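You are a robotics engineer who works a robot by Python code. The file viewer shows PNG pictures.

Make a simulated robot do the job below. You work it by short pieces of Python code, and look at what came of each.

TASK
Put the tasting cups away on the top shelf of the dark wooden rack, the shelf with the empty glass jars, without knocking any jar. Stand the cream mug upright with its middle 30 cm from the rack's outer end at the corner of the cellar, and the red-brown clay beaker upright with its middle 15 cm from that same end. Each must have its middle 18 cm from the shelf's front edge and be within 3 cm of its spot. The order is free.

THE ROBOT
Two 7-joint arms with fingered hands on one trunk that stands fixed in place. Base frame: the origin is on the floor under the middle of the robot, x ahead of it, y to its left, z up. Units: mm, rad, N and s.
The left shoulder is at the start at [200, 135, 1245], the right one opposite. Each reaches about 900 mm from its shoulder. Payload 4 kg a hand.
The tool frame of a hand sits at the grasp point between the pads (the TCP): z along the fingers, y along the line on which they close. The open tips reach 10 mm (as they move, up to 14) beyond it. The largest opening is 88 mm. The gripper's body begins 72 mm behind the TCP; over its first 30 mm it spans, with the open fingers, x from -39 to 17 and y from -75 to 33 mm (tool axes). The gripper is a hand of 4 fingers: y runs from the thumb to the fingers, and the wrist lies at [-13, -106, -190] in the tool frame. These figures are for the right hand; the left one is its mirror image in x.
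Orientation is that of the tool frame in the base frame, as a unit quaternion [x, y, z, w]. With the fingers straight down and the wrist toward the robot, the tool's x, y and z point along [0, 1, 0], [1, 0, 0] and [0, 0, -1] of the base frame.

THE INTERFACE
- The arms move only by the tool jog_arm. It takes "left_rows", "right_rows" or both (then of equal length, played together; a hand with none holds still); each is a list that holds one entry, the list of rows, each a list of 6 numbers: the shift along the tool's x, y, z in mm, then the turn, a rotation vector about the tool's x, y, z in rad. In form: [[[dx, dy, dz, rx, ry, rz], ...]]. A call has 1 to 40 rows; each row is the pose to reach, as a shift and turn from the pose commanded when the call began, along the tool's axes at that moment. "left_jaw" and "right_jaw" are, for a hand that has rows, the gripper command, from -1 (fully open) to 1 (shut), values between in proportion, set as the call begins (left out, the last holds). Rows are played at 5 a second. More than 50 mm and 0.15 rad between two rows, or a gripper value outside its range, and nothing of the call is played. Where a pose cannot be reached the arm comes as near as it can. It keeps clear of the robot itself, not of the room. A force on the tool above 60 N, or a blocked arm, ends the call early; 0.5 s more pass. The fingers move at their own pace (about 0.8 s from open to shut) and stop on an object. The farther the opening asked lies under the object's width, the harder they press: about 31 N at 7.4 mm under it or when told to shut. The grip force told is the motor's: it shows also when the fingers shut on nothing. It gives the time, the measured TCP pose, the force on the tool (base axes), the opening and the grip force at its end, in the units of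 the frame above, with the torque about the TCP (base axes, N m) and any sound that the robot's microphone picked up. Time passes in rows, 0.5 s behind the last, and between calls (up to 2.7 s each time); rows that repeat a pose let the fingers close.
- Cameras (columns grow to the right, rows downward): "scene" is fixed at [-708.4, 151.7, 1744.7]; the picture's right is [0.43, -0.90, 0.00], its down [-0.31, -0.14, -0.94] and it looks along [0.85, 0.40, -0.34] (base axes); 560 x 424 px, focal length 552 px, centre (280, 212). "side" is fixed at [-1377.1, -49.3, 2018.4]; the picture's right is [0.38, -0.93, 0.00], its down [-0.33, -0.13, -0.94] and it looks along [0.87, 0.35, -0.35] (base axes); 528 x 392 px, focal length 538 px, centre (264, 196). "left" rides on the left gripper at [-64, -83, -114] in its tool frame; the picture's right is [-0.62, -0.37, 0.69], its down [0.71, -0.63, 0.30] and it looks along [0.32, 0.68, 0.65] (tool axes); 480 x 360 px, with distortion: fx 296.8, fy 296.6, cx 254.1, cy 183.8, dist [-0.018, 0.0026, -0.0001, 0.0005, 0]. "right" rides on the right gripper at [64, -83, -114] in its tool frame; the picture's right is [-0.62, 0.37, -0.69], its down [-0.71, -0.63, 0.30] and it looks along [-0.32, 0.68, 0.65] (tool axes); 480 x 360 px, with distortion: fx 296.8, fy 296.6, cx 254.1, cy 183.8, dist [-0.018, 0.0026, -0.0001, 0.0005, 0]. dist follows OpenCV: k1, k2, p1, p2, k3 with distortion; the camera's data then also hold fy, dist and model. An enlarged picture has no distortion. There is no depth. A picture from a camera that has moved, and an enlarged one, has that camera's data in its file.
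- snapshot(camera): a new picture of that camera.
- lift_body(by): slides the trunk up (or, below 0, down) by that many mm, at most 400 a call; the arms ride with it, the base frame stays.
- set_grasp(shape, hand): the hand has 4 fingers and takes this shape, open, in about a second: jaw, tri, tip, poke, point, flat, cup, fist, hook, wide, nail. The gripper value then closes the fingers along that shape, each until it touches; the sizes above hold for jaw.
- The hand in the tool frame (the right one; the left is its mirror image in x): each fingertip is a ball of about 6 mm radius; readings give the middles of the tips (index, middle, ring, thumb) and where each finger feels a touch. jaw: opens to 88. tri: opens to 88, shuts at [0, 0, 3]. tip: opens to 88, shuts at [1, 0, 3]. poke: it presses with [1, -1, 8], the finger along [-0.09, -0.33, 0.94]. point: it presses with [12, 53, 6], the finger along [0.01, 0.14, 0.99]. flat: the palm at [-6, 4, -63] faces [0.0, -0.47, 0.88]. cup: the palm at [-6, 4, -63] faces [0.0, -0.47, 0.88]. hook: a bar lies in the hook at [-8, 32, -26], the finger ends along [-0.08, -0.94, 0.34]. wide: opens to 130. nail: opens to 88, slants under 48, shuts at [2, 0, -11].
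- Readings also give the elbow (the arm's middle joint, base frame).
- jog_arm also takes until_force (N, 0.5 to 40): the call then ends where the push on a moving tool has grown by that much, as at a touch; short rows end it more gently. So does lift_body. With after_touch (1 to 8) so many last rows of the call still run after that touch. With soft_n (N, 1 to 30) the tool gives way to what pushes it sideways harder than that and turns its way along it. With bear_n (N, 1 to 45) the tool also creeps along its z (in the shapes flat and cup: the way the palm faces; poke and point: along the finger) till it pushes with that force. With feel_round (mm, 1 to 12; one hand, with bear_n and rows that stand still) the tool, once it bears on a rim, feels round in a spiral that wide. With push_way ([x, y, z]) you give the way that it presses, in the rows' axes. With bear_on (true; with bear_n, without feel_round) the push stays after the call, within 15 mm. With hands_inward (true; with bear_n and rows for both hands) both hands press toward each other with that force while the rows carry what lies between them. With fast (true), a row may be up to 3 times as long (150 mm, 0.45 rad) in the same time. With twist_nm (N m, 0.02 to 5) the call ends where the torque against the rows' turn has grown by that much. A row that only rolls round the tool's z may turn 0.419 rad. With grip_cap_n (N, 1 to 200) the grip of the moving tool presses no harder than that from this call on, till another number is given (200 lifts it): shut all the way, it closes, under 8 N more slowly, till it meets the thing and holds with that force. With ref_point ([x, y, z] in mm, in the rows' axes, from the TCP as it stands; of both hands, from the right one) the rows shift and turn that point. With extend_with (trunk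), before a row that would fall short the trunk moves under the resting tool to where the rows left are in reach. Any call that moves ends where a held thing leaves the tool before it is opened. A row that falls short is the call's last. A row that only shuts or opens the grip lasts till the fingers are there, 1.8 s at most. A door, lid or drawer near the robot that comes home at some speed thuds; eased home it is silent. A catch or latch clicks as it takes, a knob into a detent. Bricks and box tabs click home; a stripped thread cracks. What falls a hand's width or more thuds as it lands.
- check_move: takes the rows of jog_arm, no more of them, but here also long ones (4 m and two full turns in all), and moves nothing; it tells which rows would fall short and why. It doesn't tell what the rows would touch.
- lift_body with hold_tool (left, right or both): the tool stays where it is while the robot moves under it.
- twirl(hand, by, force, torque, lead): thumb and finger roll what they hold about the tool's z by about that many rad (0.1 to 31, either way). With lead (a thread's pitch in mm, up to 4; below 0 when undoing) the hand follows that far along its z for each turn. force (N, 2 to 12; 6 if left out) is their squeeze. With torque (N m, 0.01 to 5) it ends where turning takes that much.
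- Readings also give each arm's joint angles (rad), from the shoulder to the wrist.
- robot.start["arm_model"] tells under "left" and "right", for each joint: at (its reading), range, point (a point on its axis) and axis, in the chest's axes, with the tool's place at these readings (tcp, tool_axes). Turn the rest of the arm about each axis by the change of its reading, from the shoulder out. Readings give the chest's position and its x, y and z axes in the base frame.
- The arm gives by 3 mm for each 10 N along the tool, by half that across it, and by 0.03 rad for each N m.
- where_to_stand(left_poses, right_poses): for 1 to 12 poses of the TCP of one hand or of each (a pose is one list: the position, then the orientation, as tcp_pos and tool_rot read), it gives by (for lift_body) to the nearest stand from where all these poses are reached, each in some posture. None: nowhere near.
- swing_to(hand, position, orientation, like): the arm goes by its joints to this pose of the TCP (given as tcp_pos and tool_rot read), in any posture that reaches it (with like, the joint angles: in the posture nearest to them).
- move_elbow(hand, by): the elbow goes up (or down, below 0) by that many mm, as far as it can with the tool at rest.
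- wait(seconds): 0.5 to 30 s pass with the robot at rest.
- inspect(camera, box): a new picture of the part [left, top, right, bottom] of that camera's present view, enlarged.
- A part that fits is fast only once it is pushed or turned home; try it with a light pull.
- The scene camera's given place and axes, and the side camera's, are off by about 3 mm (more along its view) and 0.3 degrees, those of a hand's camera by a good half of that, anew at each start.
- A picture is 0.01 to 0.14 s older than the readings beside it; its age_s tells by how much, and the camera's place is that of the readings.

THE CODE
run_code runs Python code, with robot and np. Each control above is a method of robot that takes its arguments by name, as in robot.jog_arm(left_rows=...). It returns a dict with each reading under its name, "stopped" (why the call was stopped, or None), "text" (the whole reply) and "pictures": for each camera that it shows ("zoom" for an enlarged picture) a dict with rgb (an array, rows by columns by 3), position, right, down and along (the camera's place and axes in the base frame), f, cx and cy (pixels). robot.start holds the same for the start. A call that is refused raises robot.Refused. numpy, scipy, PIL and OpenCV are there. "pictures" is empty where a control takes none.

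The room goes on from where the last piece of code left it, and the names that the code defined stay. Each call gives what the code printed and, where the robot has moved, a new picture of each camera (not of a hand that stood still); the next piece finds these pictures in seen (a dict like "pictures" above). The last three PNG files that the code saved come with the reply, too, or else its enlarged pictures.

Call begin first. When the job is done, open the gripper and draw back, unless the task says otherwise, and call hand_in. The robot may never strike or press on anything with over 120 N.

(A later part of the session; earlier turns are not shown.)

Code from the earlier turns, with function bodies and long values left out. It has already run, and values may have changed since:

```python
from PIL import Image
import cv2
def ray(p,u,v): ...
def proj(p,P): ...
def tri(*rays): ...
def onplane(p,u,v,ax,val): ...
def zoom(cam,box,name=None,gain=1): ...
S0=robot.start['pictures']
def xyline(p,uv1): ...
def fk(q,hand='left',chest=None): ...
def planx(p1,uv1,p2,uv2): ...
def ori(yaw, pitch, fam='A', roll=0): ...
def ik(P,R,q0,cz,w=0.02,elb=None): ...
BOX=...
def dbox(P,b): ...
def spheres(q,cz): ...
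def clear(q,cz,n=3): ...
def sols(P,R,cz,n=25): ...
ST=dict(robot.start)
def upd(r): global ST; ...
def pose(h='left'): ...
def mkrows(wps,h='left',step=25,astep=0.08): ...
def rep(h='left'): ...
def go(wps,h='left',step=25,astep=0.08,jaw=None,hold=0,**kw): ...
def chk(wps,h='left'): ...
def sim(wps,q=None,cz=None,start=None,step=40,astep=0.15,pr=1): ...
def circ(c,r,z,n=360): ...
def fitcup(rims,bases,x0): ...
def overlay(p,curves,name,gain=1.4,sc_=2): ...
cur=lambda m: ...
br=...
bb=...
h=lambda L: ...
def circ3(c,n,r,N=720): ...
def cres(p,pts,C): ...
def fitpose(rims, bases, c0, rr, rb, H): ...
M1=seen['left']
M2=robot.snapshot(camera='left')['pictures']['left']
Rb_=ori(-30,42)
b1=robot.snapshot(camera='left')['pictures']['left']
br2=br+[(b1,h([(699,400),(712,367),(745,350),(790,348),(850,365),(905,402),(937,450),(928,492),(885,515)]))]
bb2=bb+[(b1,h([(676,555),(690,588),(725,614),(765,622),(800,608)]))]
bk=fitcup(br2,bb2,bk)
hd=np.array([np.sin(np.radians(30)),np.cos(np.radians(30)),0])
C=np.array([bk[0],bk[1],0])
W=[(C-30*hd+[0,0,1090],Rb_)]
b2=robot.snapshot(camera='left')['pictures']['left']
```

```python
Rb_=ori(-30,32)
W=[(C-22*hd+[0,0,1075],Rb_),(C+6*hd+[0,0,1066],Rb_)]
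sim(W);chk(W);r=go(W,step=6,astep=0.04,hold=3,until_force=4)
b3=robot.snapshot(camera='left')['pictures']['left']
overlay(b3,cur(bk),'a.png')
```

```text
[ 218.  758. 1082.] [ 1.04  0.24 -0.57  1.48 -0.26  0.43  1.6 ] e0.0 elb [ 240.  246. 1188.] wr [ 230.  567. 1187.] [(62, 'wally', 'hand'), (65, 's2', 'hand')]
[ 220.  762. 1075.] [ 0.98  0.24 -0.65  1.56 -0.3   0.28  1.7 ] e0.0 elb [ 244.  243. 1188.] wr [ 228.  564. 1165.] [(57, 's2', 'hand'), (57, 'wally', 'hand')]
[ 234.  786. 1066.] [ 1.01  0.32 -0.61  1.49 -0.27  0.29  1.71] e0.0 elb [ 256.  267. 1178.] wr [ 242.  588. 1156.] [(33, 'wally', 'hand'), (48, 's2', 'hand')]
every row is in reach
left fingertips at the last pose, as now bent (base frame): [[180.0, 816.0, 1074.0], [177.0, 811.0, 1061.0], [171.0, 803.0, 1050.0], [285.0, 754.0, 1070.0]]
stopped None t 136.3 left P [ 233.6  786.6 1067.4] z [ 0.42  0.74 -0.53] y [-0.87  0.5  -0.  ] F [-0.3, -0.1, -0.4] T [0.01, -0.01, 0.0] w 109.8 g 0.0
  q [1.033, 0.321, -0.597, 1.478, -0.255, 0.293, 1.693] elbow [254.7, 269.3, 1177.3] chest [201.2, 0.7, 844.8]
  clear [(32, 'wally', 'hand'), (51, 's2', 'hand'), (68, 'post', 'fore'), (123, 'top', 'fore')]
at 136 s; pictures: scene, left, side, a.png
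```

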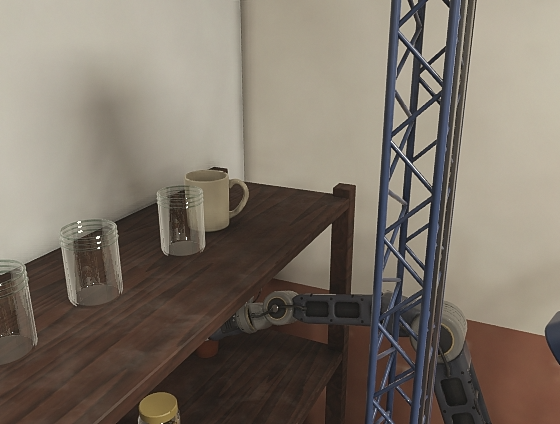

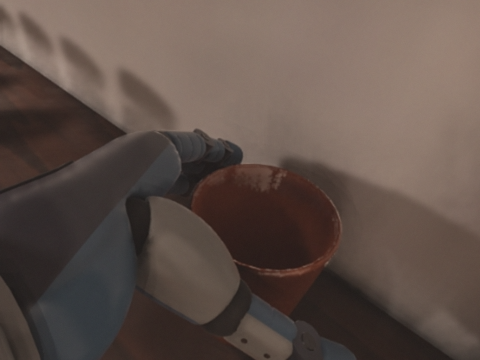

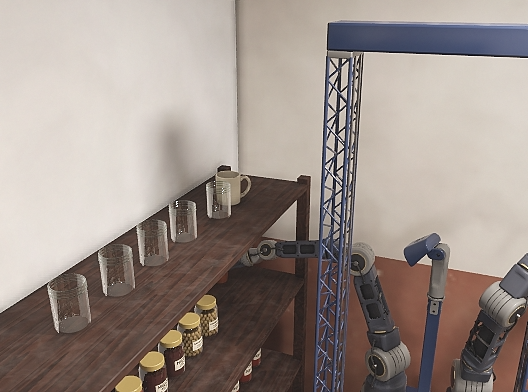

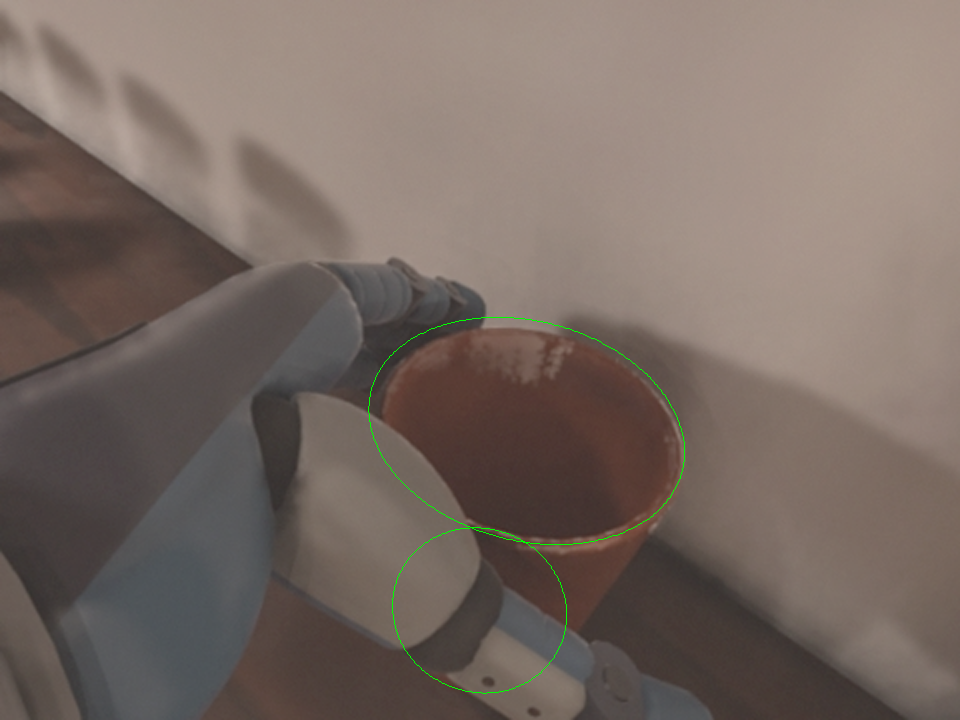

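```python
r=upd(robot.jog_arm(left_rows=[[[0]*6]*3],left_jaw=-0.22,grip_cap_n=15));rep()
b4=robot.snapshot(camera='left')['pictures']['left']
r=upd(robot.jog_arm(left_rows=[[[0]*6]*6],left_jaw=0.4,grip_cap_n=15));rep();print(r.get('left_touch'),ST['left_fingertips'],r.get('left_mean force'))
b5=robot.snapshot(camera='left')['pictures']['left']
side_by=lambda L,n:Image.fromarray(np.hstack([(255*(c['rgb']/255.)**(1/1.6)).astype(np.uint8) for c in L])).save(n)
side_by((b4,b5),'a.png');overlay(b5,cur(bk),'b.png')
```

```text
stopped None t 138.2 left P [ 233.5  786.5 1067.4] z [ 0.42  0.74 -0.53] y [-0.87  0.5  -0.  ] F [0.1, 0.6, 0.1] T [0.01, 0.0, 0.01] w 76.8 g 0.2
  q [1.033, 0.321, -0.597, 1.48, -0.255, 0.293, 1.691] elbow [254.7, 269.3, 1177.3] chest [201.1, 0.7, 844.8]
  clear [(32, 'wally', 'hand'), (50, 's2', 'hand'), (68, 'post', 'fore'), (124, 'top', 'fore')]
stopped None t 140.2 left P [ 233.6  786.7 1067.2] z [ 0.42  0.74 -0.53] y [-0.87  0.5  -0.  ] F [-0.4, 0.5, -0.6] T [0.01, 0.0, 0.02] w 61.8 g 15.0
  q [1.033, 0.321, -0.597, 1.48, -0.255, 0.291, 1.693] elbow [254.7, 269.3, 1177.3] chest [201.2, 0.7, 844.8]
  clear [(32, 'wally', 'hand'), (51, 's2', 'hand'), (68, 'post', 'fore'), (124, 'top', 'fore')]
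[[-7.1, 35.1, -20.8], [9.1, 31.3, 3.5], [22.9, 31.8, -0.5], [-1.4, -32.5, 2.6]] [[-4.6, 37.3, 4.9], [9.2, 36.7, 2.5], [22.9, 35.9, -0.3], [0.3, -36.3, 3.5]] [-0.02, 0.05, 0.03]
at 140 s; pictures: scene, left, side, a.png, b.png
```

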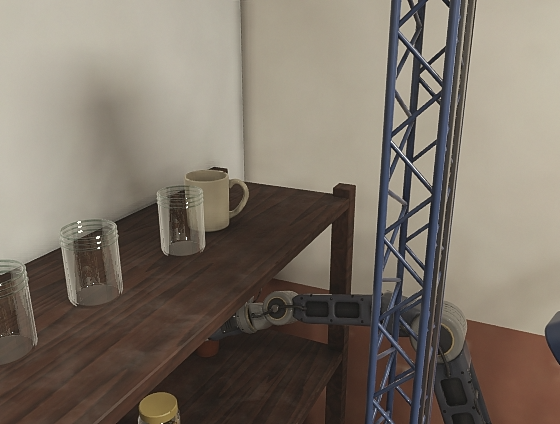

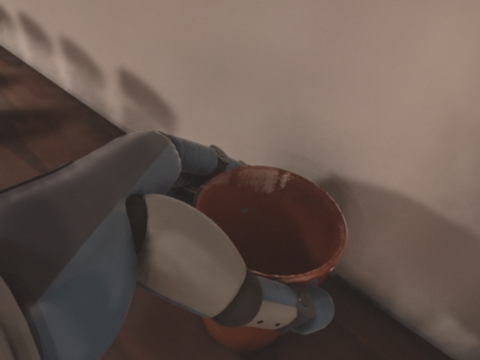

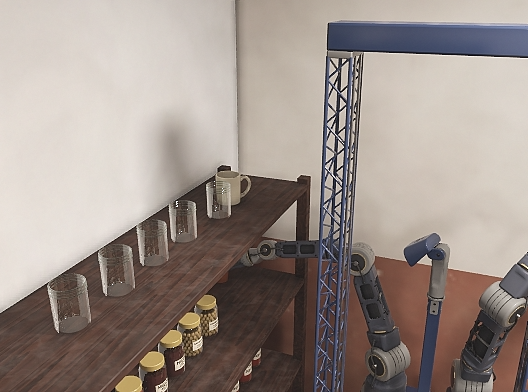

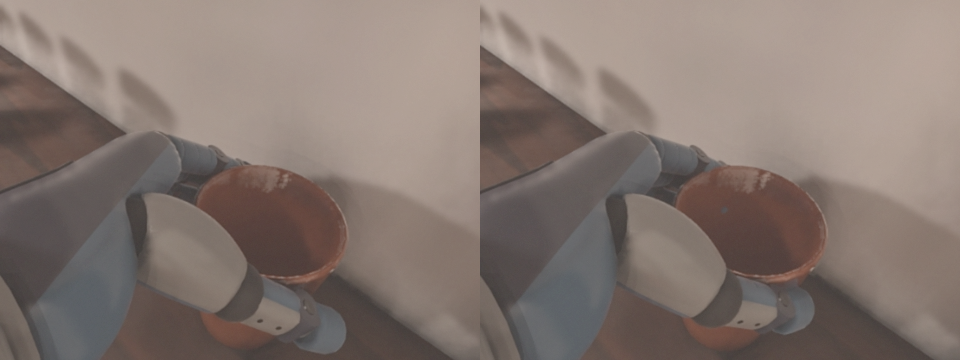

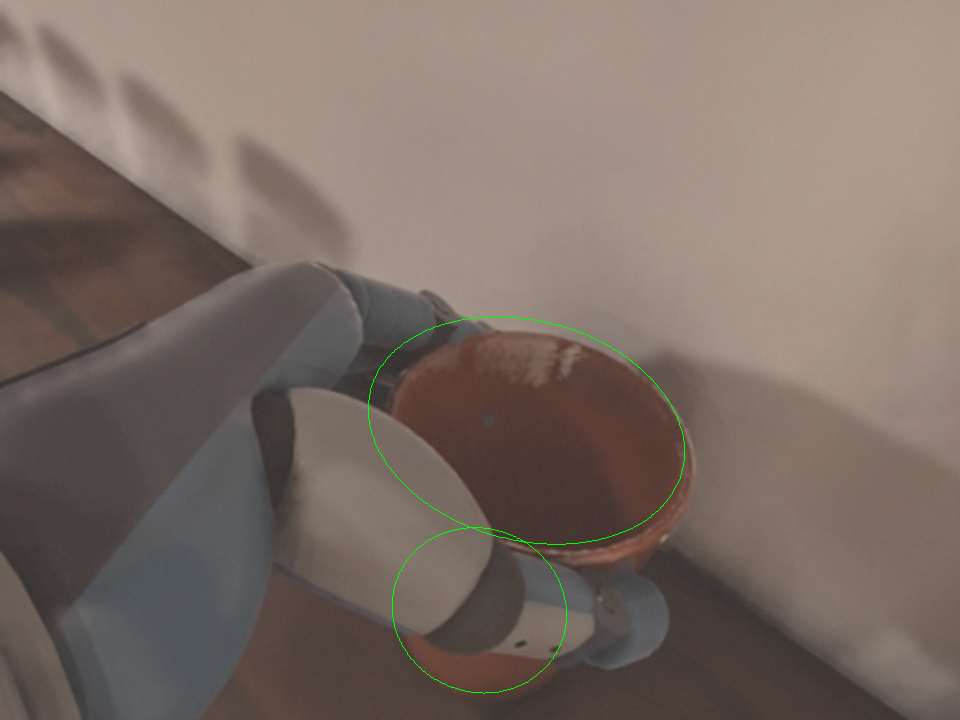

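```python
P,R=pose()
r=go([(P+[-2,-4,30],Rb_)],step=5,hold=4);print(r.get('left_mean force'),r.get('left_touch'))
b6=robot.snapshot(camera='left')['pictures']['left'];side_by((b5,b6),'a.png')
W=[((200,730,1100),Rb_),((175,620,1105),ori(-18,32)),((175,520,1110),ori(0,32)),((170,420,1115),ori(18,32))]
sim(W,pr=2);chk(W)
```

```text
stopped None t 142.5 left P [ 232.2  784.1 1096.5] z [ 0.42  0.73 -0.53] y [-0.87  0.5   0.  ] F [0.2, -0.5, -1.2] T [-0.01, -0.02, -0.05] w 61.8 g 14.8
  q [1.063, 0.3, -0.564, 1.401, -0.227, 0.386, 1.634] elbow [249.6, 263.9, 1182.5] chest [201.2, 0.7, 844.8]
  clear [(37, 'wally', 'hand'), (71, 'post', 'wrist'), (82, 's2', 'hand'), (102, 'top', 'fore')]
[-0.06, -0.25, -1.66] [[-6.1, 35.9, -21.2], [9.4, 31.1, 2.9], [23.0, 32.3, -0.1], [-0.8, -32.8, 2.1]]
[ 200.  730. 1100.] [ 0.99  0.13 -0.63  1.61 -0.35  0.33  1.69] e0.0 elb [ 222.  211. 1199.] wr [ 208.  532. 1190.] [(82, 's2', 'hand'), (89, 'wally', 'hand')]
[ 183.  657. 1103.] [ 0.95 -0.1  -0.51  1.82 -1.    0.52  2.3 ] e0.0 elb [ 182.  142. 1207.] wr [ 219.  462. 1193.] [(86, 's2', 'hand'), (91, 'post', 'wrist')]
[ 175.  620. 1105.] [ 0.97 -0.2  -0.42  1.9  -1.11  0.65  2.42] e0.0 elb [ 164.  112. 1205.] wr [ 224.  428. 1195.] [(87, 's2', 'hand'), (96, 'mast', 'elbow')]
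[ 175.  553. 1108.] [ 1.   -0.31 -0.23  2.   -1.2   1.    2.63] e0.0 elb [ 150.   74. 1199.] wr [ 263.  376. 1198.] [(70, 'mast', 'elbow'), (86, 'post', 'hand')]
[ 175.  520. 1110.] [ 1.01 -0.35 -0.14  2.03 -1.19  1.16  2.7 ] e0.0 elb [ 146.   60. 1196.] wr [ 281.  352. 1200.] [(63, 'mast', 'elbow'), (84, 'post', 'hand')]
[ 172.  453. 1113.] [ 1.03 -0.42  0.02  2.06 -1.13  1.46  2.81] e0.0 elb [ 142.   38. 1190.] wr [ 310.  311. 1203.] [(57, 'mast', 'elbow'), (102, 'post', 'hand')]
[ 170.  420. 1115.] [ 1.05 -0.44  0.09  2.07 -1.09  1.6   2.86] e0.0 elb [ 142.   28. 1187.] wr [ 323.  293. 1205.] [(57, 'mast', 'elbow'), (116, 'post', 'hand')]
every row is in reach
left fingertips at the last pose, as now bent (base frame): [[133.0, 413.0, 1116.0], [138.0, 406.0, 1104.0], [141.0, 396.0, 1094.0], [205.0, 433.0, 1112.0]]
at 143 s; pictures: scene, left, side, a.png
```

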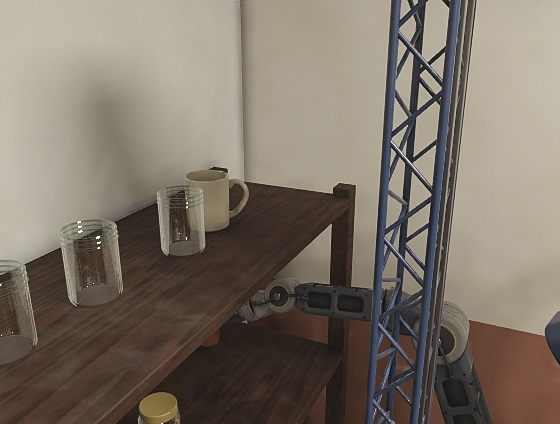

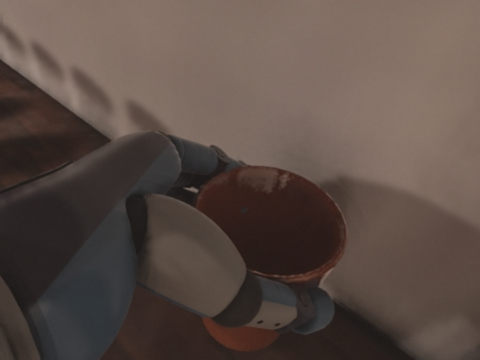

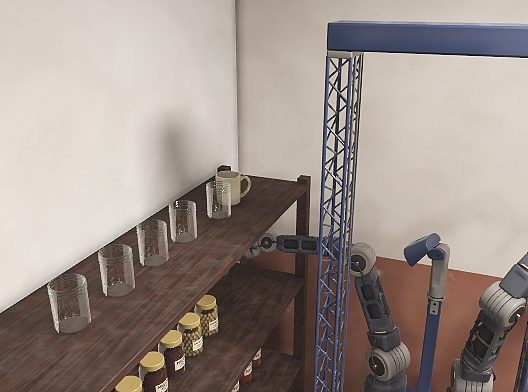

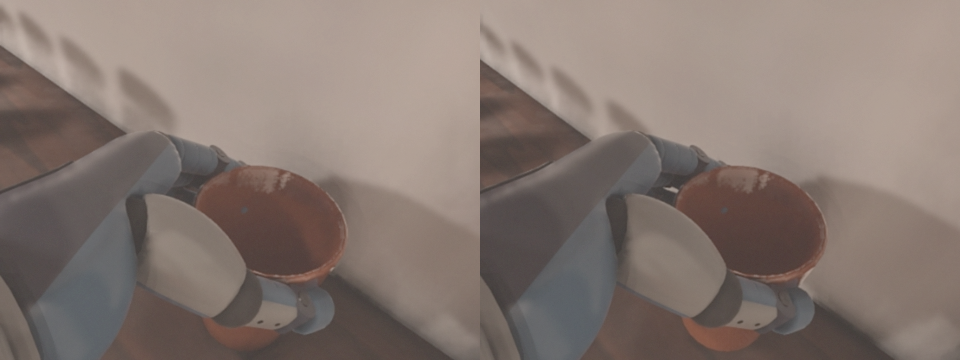

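```python
W=[((200,730,1105),Rb_),((175,620,1125),ori(-18,32))]
r=go(W,step=10,astep=0.04,hold=1);print(r.get('left_touch'))
W=[((175,520,1140),ori(0,32)),((175,420,1150),ori(15,32))]
chk(W)
r=go(W,step=10,astep=0.04,hold=3);print(r.get('left_mean force'),r.get('left_touch'))
```

```text
stopped None t 146.7 left P [ 175.4  619.1 1125. ] z [ 0.26  0.81 -0.53] y [-0.95  0.31  0.  ] F [-0.2, -0.1, -0.3] T [0.01, -0.02, 0.0] w 62.0 g 15.2
  q [0.817, -0.225, -0.539, 1.841, -1.101, 0.716, 2.37] elbow [151.3, 113.9, 1202.6] chest [201.1, 0.5, 844.8]
  clear [(80, 'top', 'hand'), (85, 'mast', 'elbow'), (103, 'post', 'wrist'), (110, 's2', 'hand')]
[[-7.8, 35.0, -20.6], [9.3, 31.6, 3.1], [22.9, 31.2, 0.1], [-0.5, -33.6, 3.7]]
every row is in reach
left fingertips at the last pose, as now bent (base frame): [[138.0, 416.0, 1152.0], [142.0, 408.0, 1140.0], [144.0, 399.0, 1130.0], [210.0, 432.0, 1148.0]]
stopped None t 153.1 left P [ 176.   420.2 1150.2] z [-0.22  0.82 -0.53] y [-0.97 -0.26 -0.  ] F [0.5, 0.5, -2.6] T [0.04, -0.02, -0.03] w 60.6 g 14.7
  q [1.703, -0.536, 0.414, 1.963, -0.876, 1.318, 2.545] elbow [234.9, -13.9, 1171.5] chest [201.2, 0.4, 844.7]
  clear [(114, 'top', 'hand'), (120, 'post', 'hand'), (145, 'mast', 'elbow'), (158, 'truss', 'hand')]
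[-0.2, -0.18, -1.44] [[-6.2, 34.9, -21.5], [9.6, 32.7, 3.2], [23.4, 31.9, -0.3], [-0.5, -31.8, 3.0]]
at 153 s; pictures: scene, left, side
```

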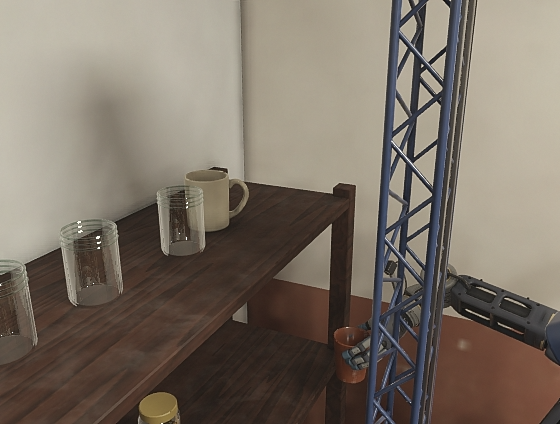

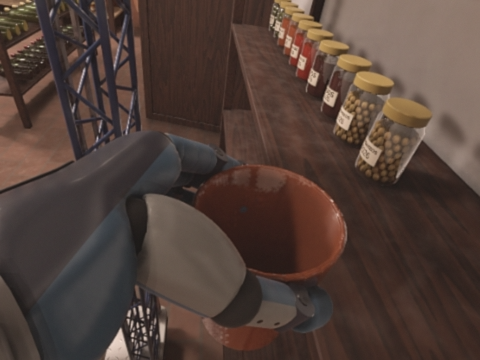

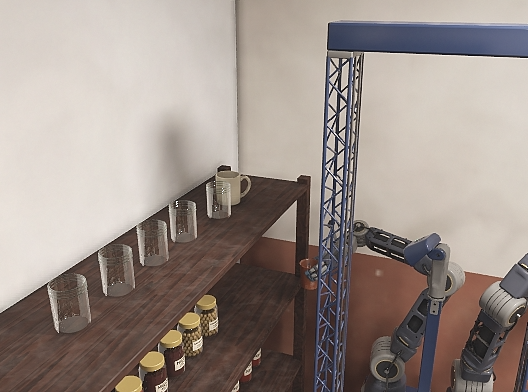

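```python
r=upd(robot.lift_body(by=370,until_force=12));rep();print(r.get('left_touch'))
BOX['mug']=([60,610,1372],[160,718,1480]);BOX['mast']=([-110,-40,0],[0,40,1700])
Rq=ori(0,32)
W=[((235,540,1510),Rq),((250,678,1480),Rq)]
sim(W+[((250,678,1446),Rq)],pr=2);chk(W)
```

```text
stopped None t 176.8 left P [ 175.8  419.2 1519.2] z [-0.22  0.82 -0.53] y [-0.97 -0.26 -0.  ] F [1.0, 0.1, -1.7] T [0.03, -0.03, -0.01] w 60.7 g 15.4
  q [1.723, -0.541, 0.422, 1.967, -0.867, 1.309, 2.539] elbow [239.1, -20.4, 1540.4] chest [200.8, 0.8, 1213.9]
  clear [(148, 'top', 'hand'), (157, 'truss', 'hand'), (161, 'mast', 'upper'), (174, 'wallx', 'wrist')]
[[-7.0, 34.9, -21.5], [9.4, 31.6, 3.0], [24.1, 32.0, 0.1], [0.3, -31.7, 2.4]]
[ 205.  480. 1515.] [ 1.71 -0.41  0.47  1.91 -0.91  1.21  2.57] e0.0 elb [ 231.   25. 1558.] wr [ 332.  327. 1605.] [(118, 'top', 'hand'), (124, 'mug', 'hand')]
[ 235.  540. 1510.] [ 1.71 -0.27  0.51  1.83 -0.97  1.12  2.58] e0.0 elb [ 225.   74. 1571.] wr [ 341.  372. 1600.] [(62, 'mug', 'hand'), (110, 'top', 'hand')]
[ 242.  609. 1495.] [ 1.71 -0.06  0.56  1.71 -1.1   1.15  2.68] e0.0 elb [ 216.  148. 1576.] wr [ 348.  441. 1585.] [(14, 'mug', 'hand'), (95, 'top', 'hand')]
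[ 250.  678. 1480.] [ 1.66  0.16  0.57  1.54 -1.23  1.2   2.72] e0.0 elb [ 210.  223. 1565.] wr [ 356.  510. 1570.] [(20, 'mug', 'hand'), (80, 'top', 'hand')]
[ 250.  678. 1446.] [ 1.66  0.16  0.56  1.64 -1.27  1.16  2.82] e0.0 elb [ 210.  225. 1565.] wr [ 356.  510. 1536.] [(20, 'mug', 'hand'), (46, 'top', 'hand')]
every row is in reach
left fingertips at the last pose, as now bent (base frame): [[211.0, 685.0, 1483.0], [213.0, 676.0, 1470.0], [213.0, 666.0, 1460.0], [285.0, 682.0, 1479.0]]
at 177 s; pictures: scene, right, left, side
```

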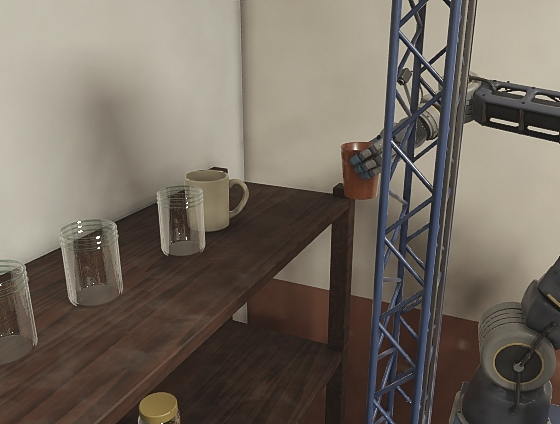

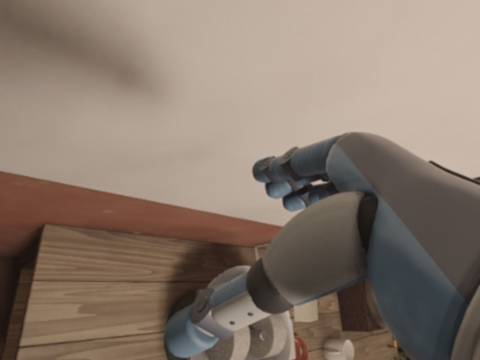

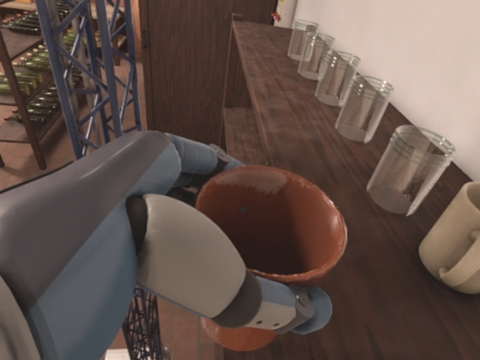

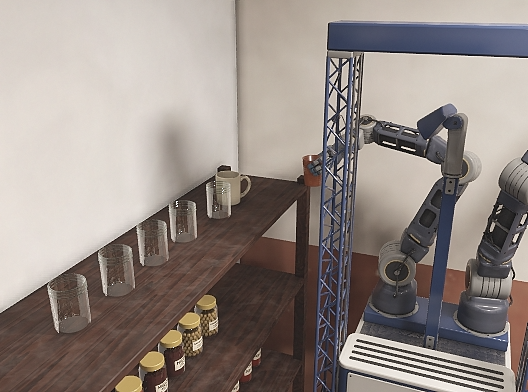

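```python
W=[((260,530,1515),Rq),((258,640,1500),Rq),((250,678,1478),Rq)]
chk(W)
r=go(W,step=10,astep=0.04,hold=3);print(r.get('left_mean force'),r.get('left_touch'))
s1=zoom('scene',[185,140,325,250],'a.png',1.3)
s2=zoom('side',[210,140,310,220],'b.png',1.3)
```

```text
every row is in reach
left fingertips at the last pose, as now bent (base frame): [[211.0, 685.0, 1481.0], [213.0, 676.0, 1468.0], [213.0, 666.0, 1458.0], [285.0, 682.0, 1477.0]]
stopped None t 183.6 left P [ 250.4  678.6 1477.3] z [-0.01  0.85 -0.53] y [-1.   -0.01  0.  ] F [0.2, 0.3, -1.2] T [0.01, 0.02, -0.02] w 61.0 g 15.1
  q [1.665, 0.159, 0.565, 1.543, -1.229, 1.196, 2.726] elbow [209.2, 225.4, 1567.1] chest [200.8, 1.2, 1213.9]
  clear [(17, 'mug', 'hand'), (79, 'top', 'hand'), (109, 'post', 'wrist'), (141, 'wallx', 'wrist')]
[0.02, -0.15, -1.57] [[-7.6, 35.6, -22.1], [8.2, 31.9, 3.3], [22.8, 31.9, 0.0], [-1.3, -32.1, 2.9]]
at 184 s; pictures: scene, left, side, a.png, b.png
```

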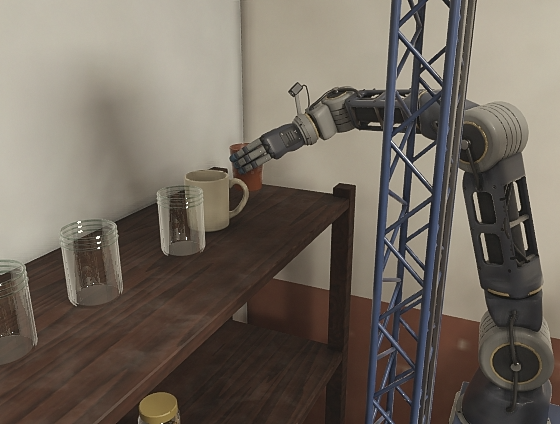

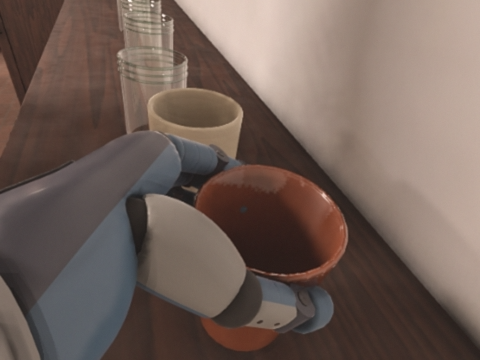

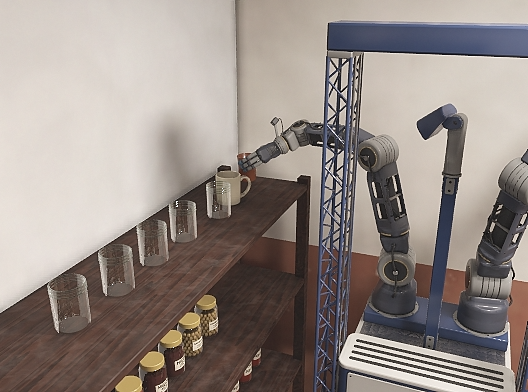

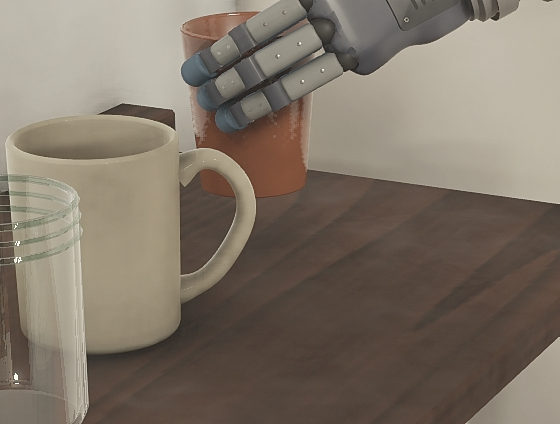

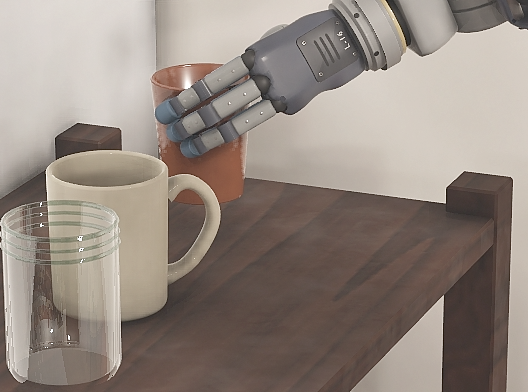

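```python
L7=seen['left']
x,cv=fitpose([(0,L7,[(196,203),(213,177),(250,165),(290,171),(325,193),(347,230),(338,260),(305,281)]),
 (1,s1,[(181,29),(192,19),(220,13),(250,11),(195,37)]),(2,s2,[(151,78),(162,68),(190,63),(220,63),(165,88)])],
 [(0,L7,[(203,322),(215,342),(242,351),(268,345)]),(1,s1,[(204,190),(220,196),(270,198),(295,193),(306,183)]),(2,s2,[(222,202),(236,199),(243,193),(185,204)])],[250,674,1500],35.6,27.5,84.4)
overlay(L7,cv,'a.png');overlay(s1,[c+x[5:8] for c in cv],'b.png')
```

```text
[ 251.67  673.   1499.08] tilt deg [0.2  0.71] [-11.16   0.86  -4.6   -6.73   0.79  -4.85] rms 0.6245542667335223
at 184 s; pictures: a.png, b.png
```

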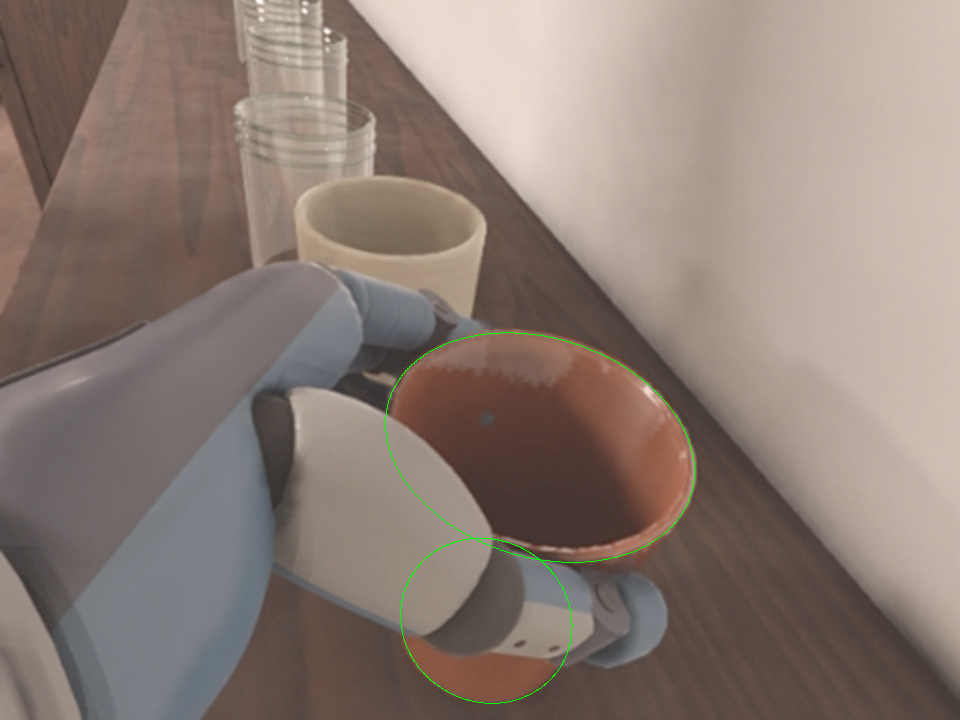

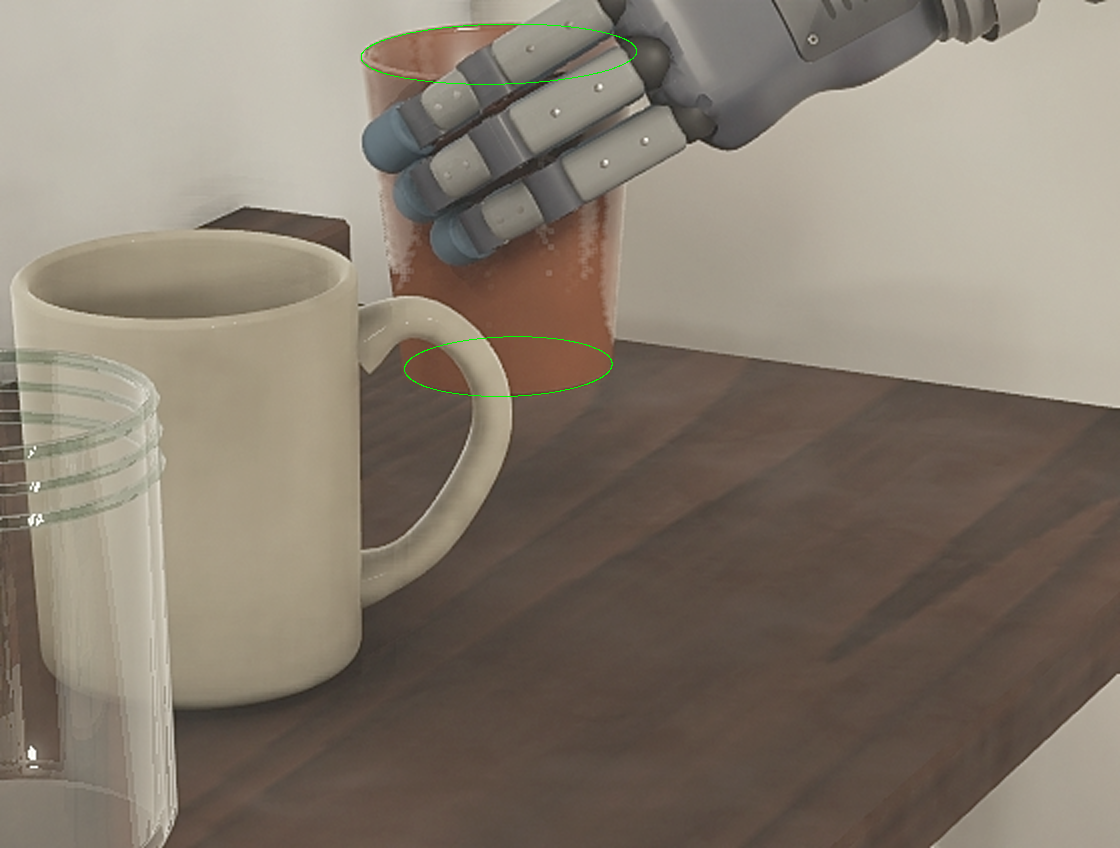

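```python
r=go([((251,680,1457),Rq)],step=5,hold=3,until_force=3);print(r.get('left_mean force'))
r=go([((251,680,1440),Rq)],step=1.0,until_force=2.2)
r=upd(robot.wait(seconds=1));rep();print(r.get('left_mean force'),r.get('left_touch'))
s1=zoom('scene',[185,140,325,250],'a.png',1.3)
```

```text
stopped None t 185.4 left P [ 249.5  681.  1458.5] z [ 0.    0.85 -0.53] y [-1.  0.  0.] F [0.5, -0.5, -1.7] T [0.01, 0.0, -0.01] w 61.0 g 14.9
  q [1.662, 0.161, 0.553, 1.599, -1.25, 1.162, 2.777] elbow [209.2, 225.4, 1567.1] chest [200.8, 1.2, 1213.9]
  clear [(17, 'mug', 'hand'), (60, 'top', 'hand'), (90, 'post', 'wrist'), (144, 'wallx', 'wrist')]
[0.11, 0.1, -1.52]
stopped stopped in row 16 (left hand): the force on the tool changed by as much as was asked; the commanded pose now lies on the row's line, as far along as the tool got t 189.2 left P [ 250.4  679.6 1445.1] z [ 0.    0.85 -0.53] y [-1.  0.  0.] F [0.5, 0.7, -1.6] T [0.02, -0.01, 0.02] w 61.2 g 15.3
  q [1.724, 0.166, 0.63, 1.642, -1.281, 1.164, 2.826] elbow [210.4, 229.6, 1564.7] chest [200.8, 1.2, 1214.1]
  clear [(19, 'mug', 'hand'), (47, 'top', 'hand'), (77, 'post', 'wrist'), (143, 'wallx', 'wrist')]
stopped None t 190.2 left P [ 249.8  680.7 1446.3] z [ 0.    0.85 -0.53] y [-1.  0.  0.] F [1.4, -1.2, -1.0] T [-0.01, -0.04, 0.04] w 61.3 g 14.8
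  q [1.724, 0.168, 0.63, 1.639, -1.281, 1.162, 2.826] elbow [208.4, 224.0, 1565.1] chest [200.8, 1.2, 1214.1]
  clear [(19, 'mug', 'hand'), (47, 'top', 'hand'), (78, 'post', 'wrist'), (143, 'wallx', 'wrist')]
[0.09, -0.33, -0.68] [[-7.5, 34.7, -22.4], [9.1, 32.0, 2.8], [23.1, 31.4, 0.6], [-0.9, -31.5, 3.3]]
at 190 s; pictures: scene, left, side, a.png
```

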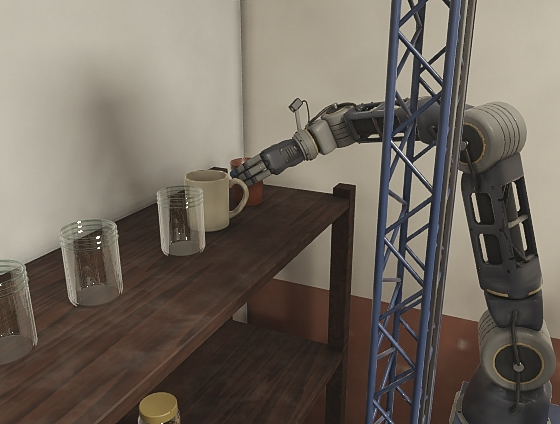

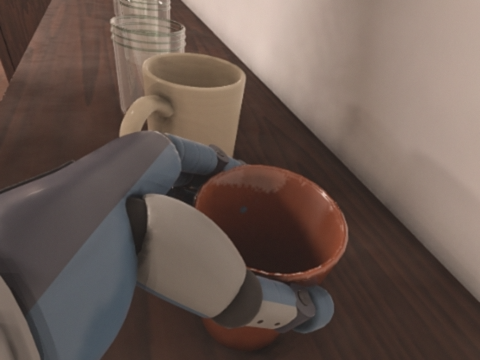

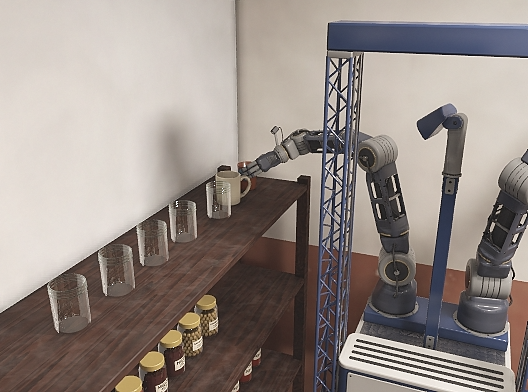

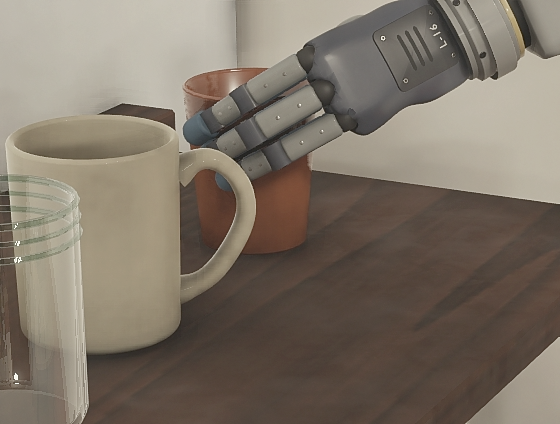

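```python
P,R=pose()
r=go([(P+[0,0,-0.8],R)],hold=3);print(r.get('left_mean force'))
r=upd(robot.jog_arm(left_rows=[[[0]*6]*5],left_jaw=-0.5));rep();print(ST['left_fingertips'],r.get('left_touch'))
P,R=pose()
W=[(P+[0,-25,20],R),(P+[0,-70,70],R)]
chk(W)
r=go(W,step=6,hold=2,until_force=4)
s1=zoom('scene',[185,140,325,250],'a.png',1.3)
```

```text
stopped None t 191.0 left P [ 249.9  680.4 1446.1] z [ 0.    0.85 -0.53] y [-1.  0.  0.] F [-0.4, 0.1, 1.5] T [0.0, -0.03, -0.03] w 61.3 g 15.8
  q [1.724, 0.168, 0.628, 1.641, -1.281, 1.164, 2.827] elbow [208.4, 224.0, 1565.1] chest [200.7, 1.1, 1214.2]
  clear [(18, 'mug', 'hand'), (47, 'top', 'hand'), (77, 'post', 'wrist'), (144, 'wallx', 'wrist')]
[-0.36, 0.25, 0.8]
stopped None t 193.0 left P [ 251.7  679.3 1445.8] z [ 0.    0.85 -0.53] y [-1.  0.  0.] F [1.0, 0.7, -0.5] T [0.01, -0.01, -0.02] w 98.3 g 0.0
  q [1.723, 0.168, 0.63, 1.641, -1.281, 1.164, 2.826] elbow [208.4, 224.0, 1565.1] chest [200.8, 1.2, 1214.1]
  clear [(19, 'mug', 'hand'), (46, 'top', 'hand'), (77, 'post', 'wrist'), (143, 'wallx', 'wrist')]
[[-5.0, 54.3, -1.1], [10.4, 55.0, 1.0], [24.0, 55.3, -2.0], [0.0, -55.3, -0.1]] None
every row is in reach
left fingertips at the last pose, as now bent (base frame): [[197.0, 611.0, 1519.0], [196.0, 605.0, 1506.0], [196.0, 595.0, 1495.0], [306.0, 609.0, 1516.0]]
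stopped None t 197.6 left P [ 251.   609.3 1515.5] z [ 0.    0.85 -0.53] y [-1.  0.  0.] F [-0.3, -0.7, 0.1] T [0.01, -0.01, 0.01] w 98.3 g 0.2
  q [1.726, -0.045, 0.595, 1.634, -1.084, 1.192, 2.625] elbow [219.6, 151.7, 1574.9] chest [200.8, 1.1, 1214.1]
  clear [(27, 'mug', 'hand'), (115, 'top', 'hand'), (140, 'wallx', 'wrist'), (143, 'post', 'hand')]
at 198 s; pictures: scene, left, side, a.png
```

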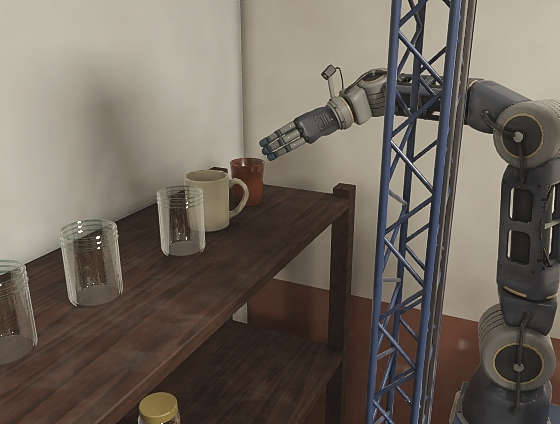

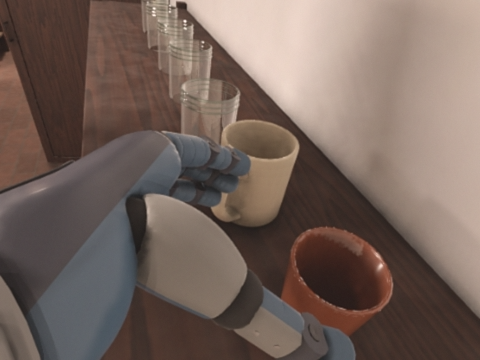

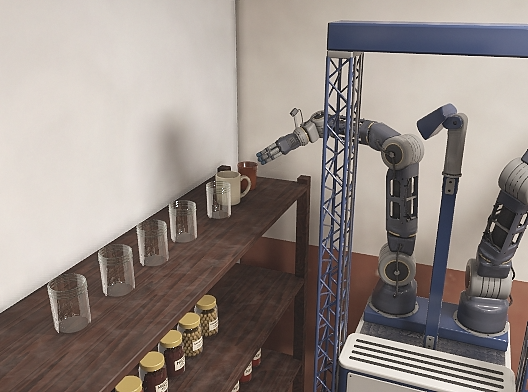

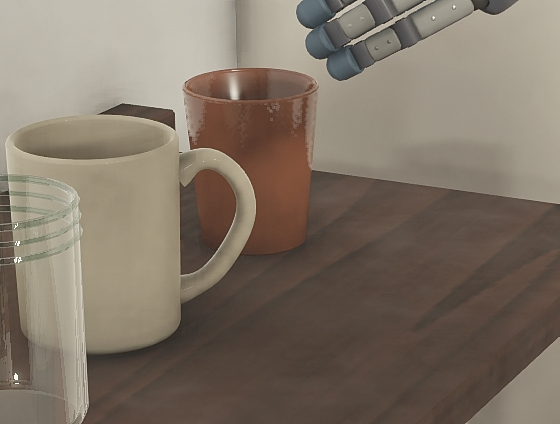

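```python
B1=seen['left']
W=[((270,540,1560),Rq),((310,490,1590),ori(-28,38))]
sim(W,pr=3);chk(W)
r=go(W,step=14,astep=0.05,hold=3,jaw=-1)
B2=robot.snapshot(camera='left')['pictures']['left']
Image.fromarray(cv2.resize((255*(B2['rgb']/255.)**(1/1.3)).astype(np.uint8),None,fx=2,fy=2,interpolation=cv2.INTER_CUBIC)).save('a.png')
```

```text
[ 270.  540. 1560.] [ 1.69 -0.19  0.61  1.6  -0.97  1.31  2.52] e0.0 elb [ 224.   99. 1574.] wr [ 376.  372. 1650.] [(100, 'mug', 'hand'), (117, 'wallx', 'wrist')]
[ 300.  502. 1582.] [ 1.52 -0.34  0.38  1.62 -0.7   1.11  2.08] e0.0 elb [ 207.   48. 1566.] wr [ 342.  315. 1685.] [(121, 'mast', 'elbow'), (143, 'mug', 'hand')]
[ 310.  490. 1590.] [ 1.44 -0.36  0.31  1.6  -0.6   1.08  1.93] e0.0 elb [ 197.   40. 1564.] wr [ 330.  301. 1697.] [(111, 'mast', 'elbow'), (157, 'wallx', 'wrist')]
every row is in reach
left fingertips at the last pose, as now bent (base frame): [[263.0, 518.0, 1594.0], [258.0, 511.0, 1581.0], [253.0, 502.0, 1572.0], [358.0, 464.0, 1591.0]]
stopped None t 201.7 left P [ 309.2  489.5 1590.9] z [ 0.37  0.7  -0.61] y [-0.89  0.46 -0.01] F [0.4, 0.2, 0.8] T [0.03, 0.0, 0.03] w 128.9 g 0.2
  q [1.482, -0.372, 0.321, 1.609, -0.576, 1.068, 1.92] elbow [208.1, 36.6, 1563.6] chest [200.8, 0.9, 1214.3]
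  clear [(114, 'mast', 'elbow'), (157, 'mug', 'hand'), (160, 'wallx', 'wrist'), (191, 'post', 'hand')]
at 202 s; pictures: scene, left, side, a.png
```

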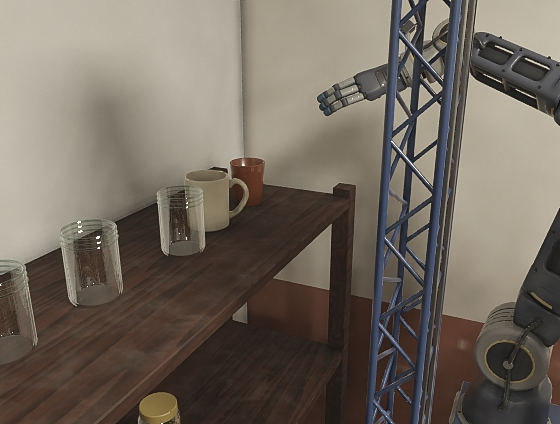

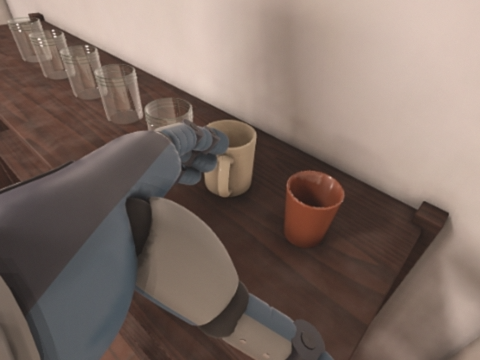

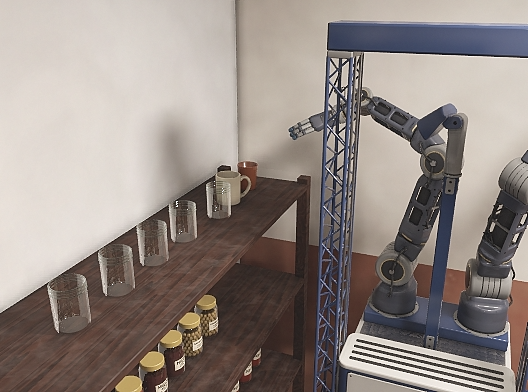

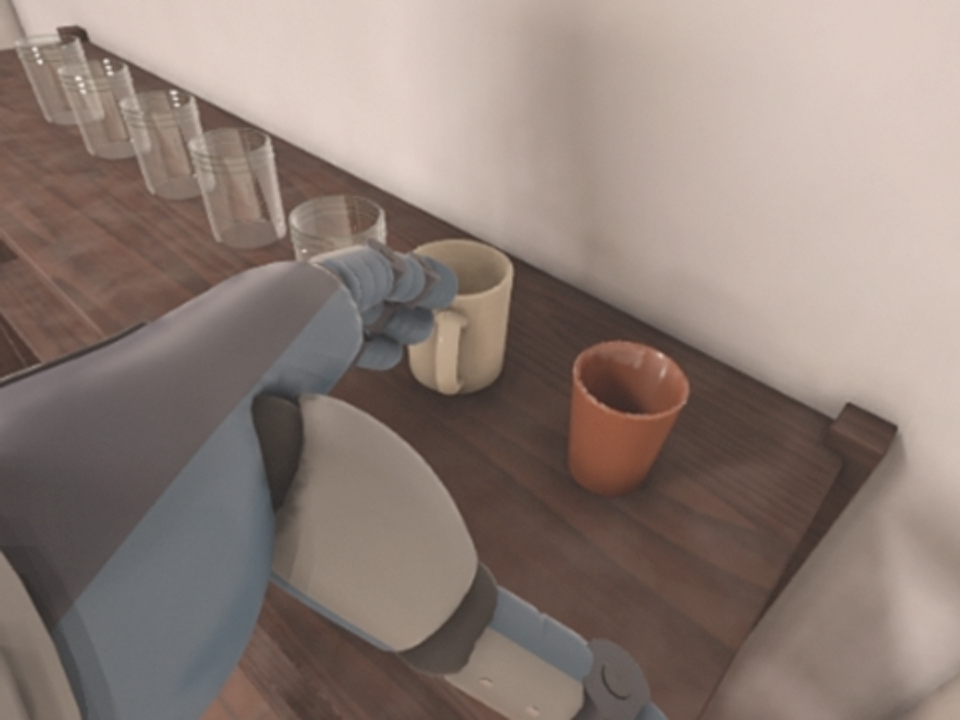

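```python
bp=fitcup([(B2,h([(572,368),(590,347),(622,341),(660,351),(684,375),(688,393),(672,411)])),(B1,[(291,255),(300,235),(325,227),(360,238),(385,263),(392,288)])],
 [(B2,h([(568,462),(580,484),(608,493),(635,487)]))],[250,676,35,1468,27,1383])
mq=fitcup([(B2,h([(420,248),(455,239),(490,246),(514,268),(505,287)])),(B1,[(224,130),(245,120),(275,123),(298,143)])],[(B2,h([(411,372),(425,386),(480,389),(502,372)]))],[100,676,40,1478,37,1386])
print('board end',onplane(B2,840/2,465/2,2,1378),onplane(B2,740/2,650/2,2,1378),onplane(B2,702/2,715/2,2,1378))
print('post outer top',onplane(B2,897/2,428/2,2,1399),onplane(B2,882/2,452/2,2,1399))
print('front',onplane(B2,5/2,247/2,2,1378),onplane(B2,100/2,333/2,2,1378),onplane(B1,88,60,2,1378))
W=[((290,400,1620),ori(-15,32))]
chk(W);r=go(W,step=14,astep=0.05,hold=2)
r=upd(robot.wait(seconds=2))
for k in ('scene','side'):
    p=robot.snapshot(camera=k)['pictures'][k]
    d=np.abs(cv2.GaussianBlur(p['rgb'],(3,3),0).astype(int)-cv2.GaussianBlur(S0[k]['rgb'],(3,3),0)).max(2)
    Image.fromarray(np.hstack([p['rgb'],np.repeat(np.clip(d*4,0,255).astype(np.uint8)[...,None],3,2)])).save(k+'.png')
```

```text
[ 251.14  676.29   36.   1467.17   27.45 1382.71] rms 0.46456828499032543
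[ 101.47  675.89   39.89 1479.11   39.69 1389.09] rms 0.6141308970489073
board end [ 381.82  805.52 1378.  ] [ 383.42  619.12 1378.  ] [ 382.8   572.76 1378.  ]
post outer top [ 402.09  851.83 1399.  ] [ 400.15  816.36 1399.  ]
front [-347.22  485.01 1378.  ] [-145.21  493.07 1378.  ] [-422.27  494.24 1378.  ]
every row is in reach
left fingertips at the last pose, as now bent (base frame): [[219.0, 413.0, 1630.0], [217.0, 406.0, 1617.0], [215.0, 397.0, 1607.0], [355.0, 371.0, 1627.0]]
stopped None t 203.6 left P [ 288.8  399.2 1617.9] z [ 0.23  0.81 -0.54] y [-0.96  0.27 -0.  ] F [-0.3, 0.2, 0.1] T [0.07, -0.01, 0.01] w 128.9 g 0.0
  q [1.56, -0.557, 0.415, 1.625, -0.625, 1.267, 2.063] elbow [212.1, -28.3, 1538.8] chest [200.8, 0.8, 1214.3]
  clear [(124, 'mast', 'elbow'), (144, 'wallx', 'wrist'), (223, 'truss', 'upper'), (233, 'mug', 'hand')]
at 206 s; pictures: scene, left, side, scene.png, side.png
```

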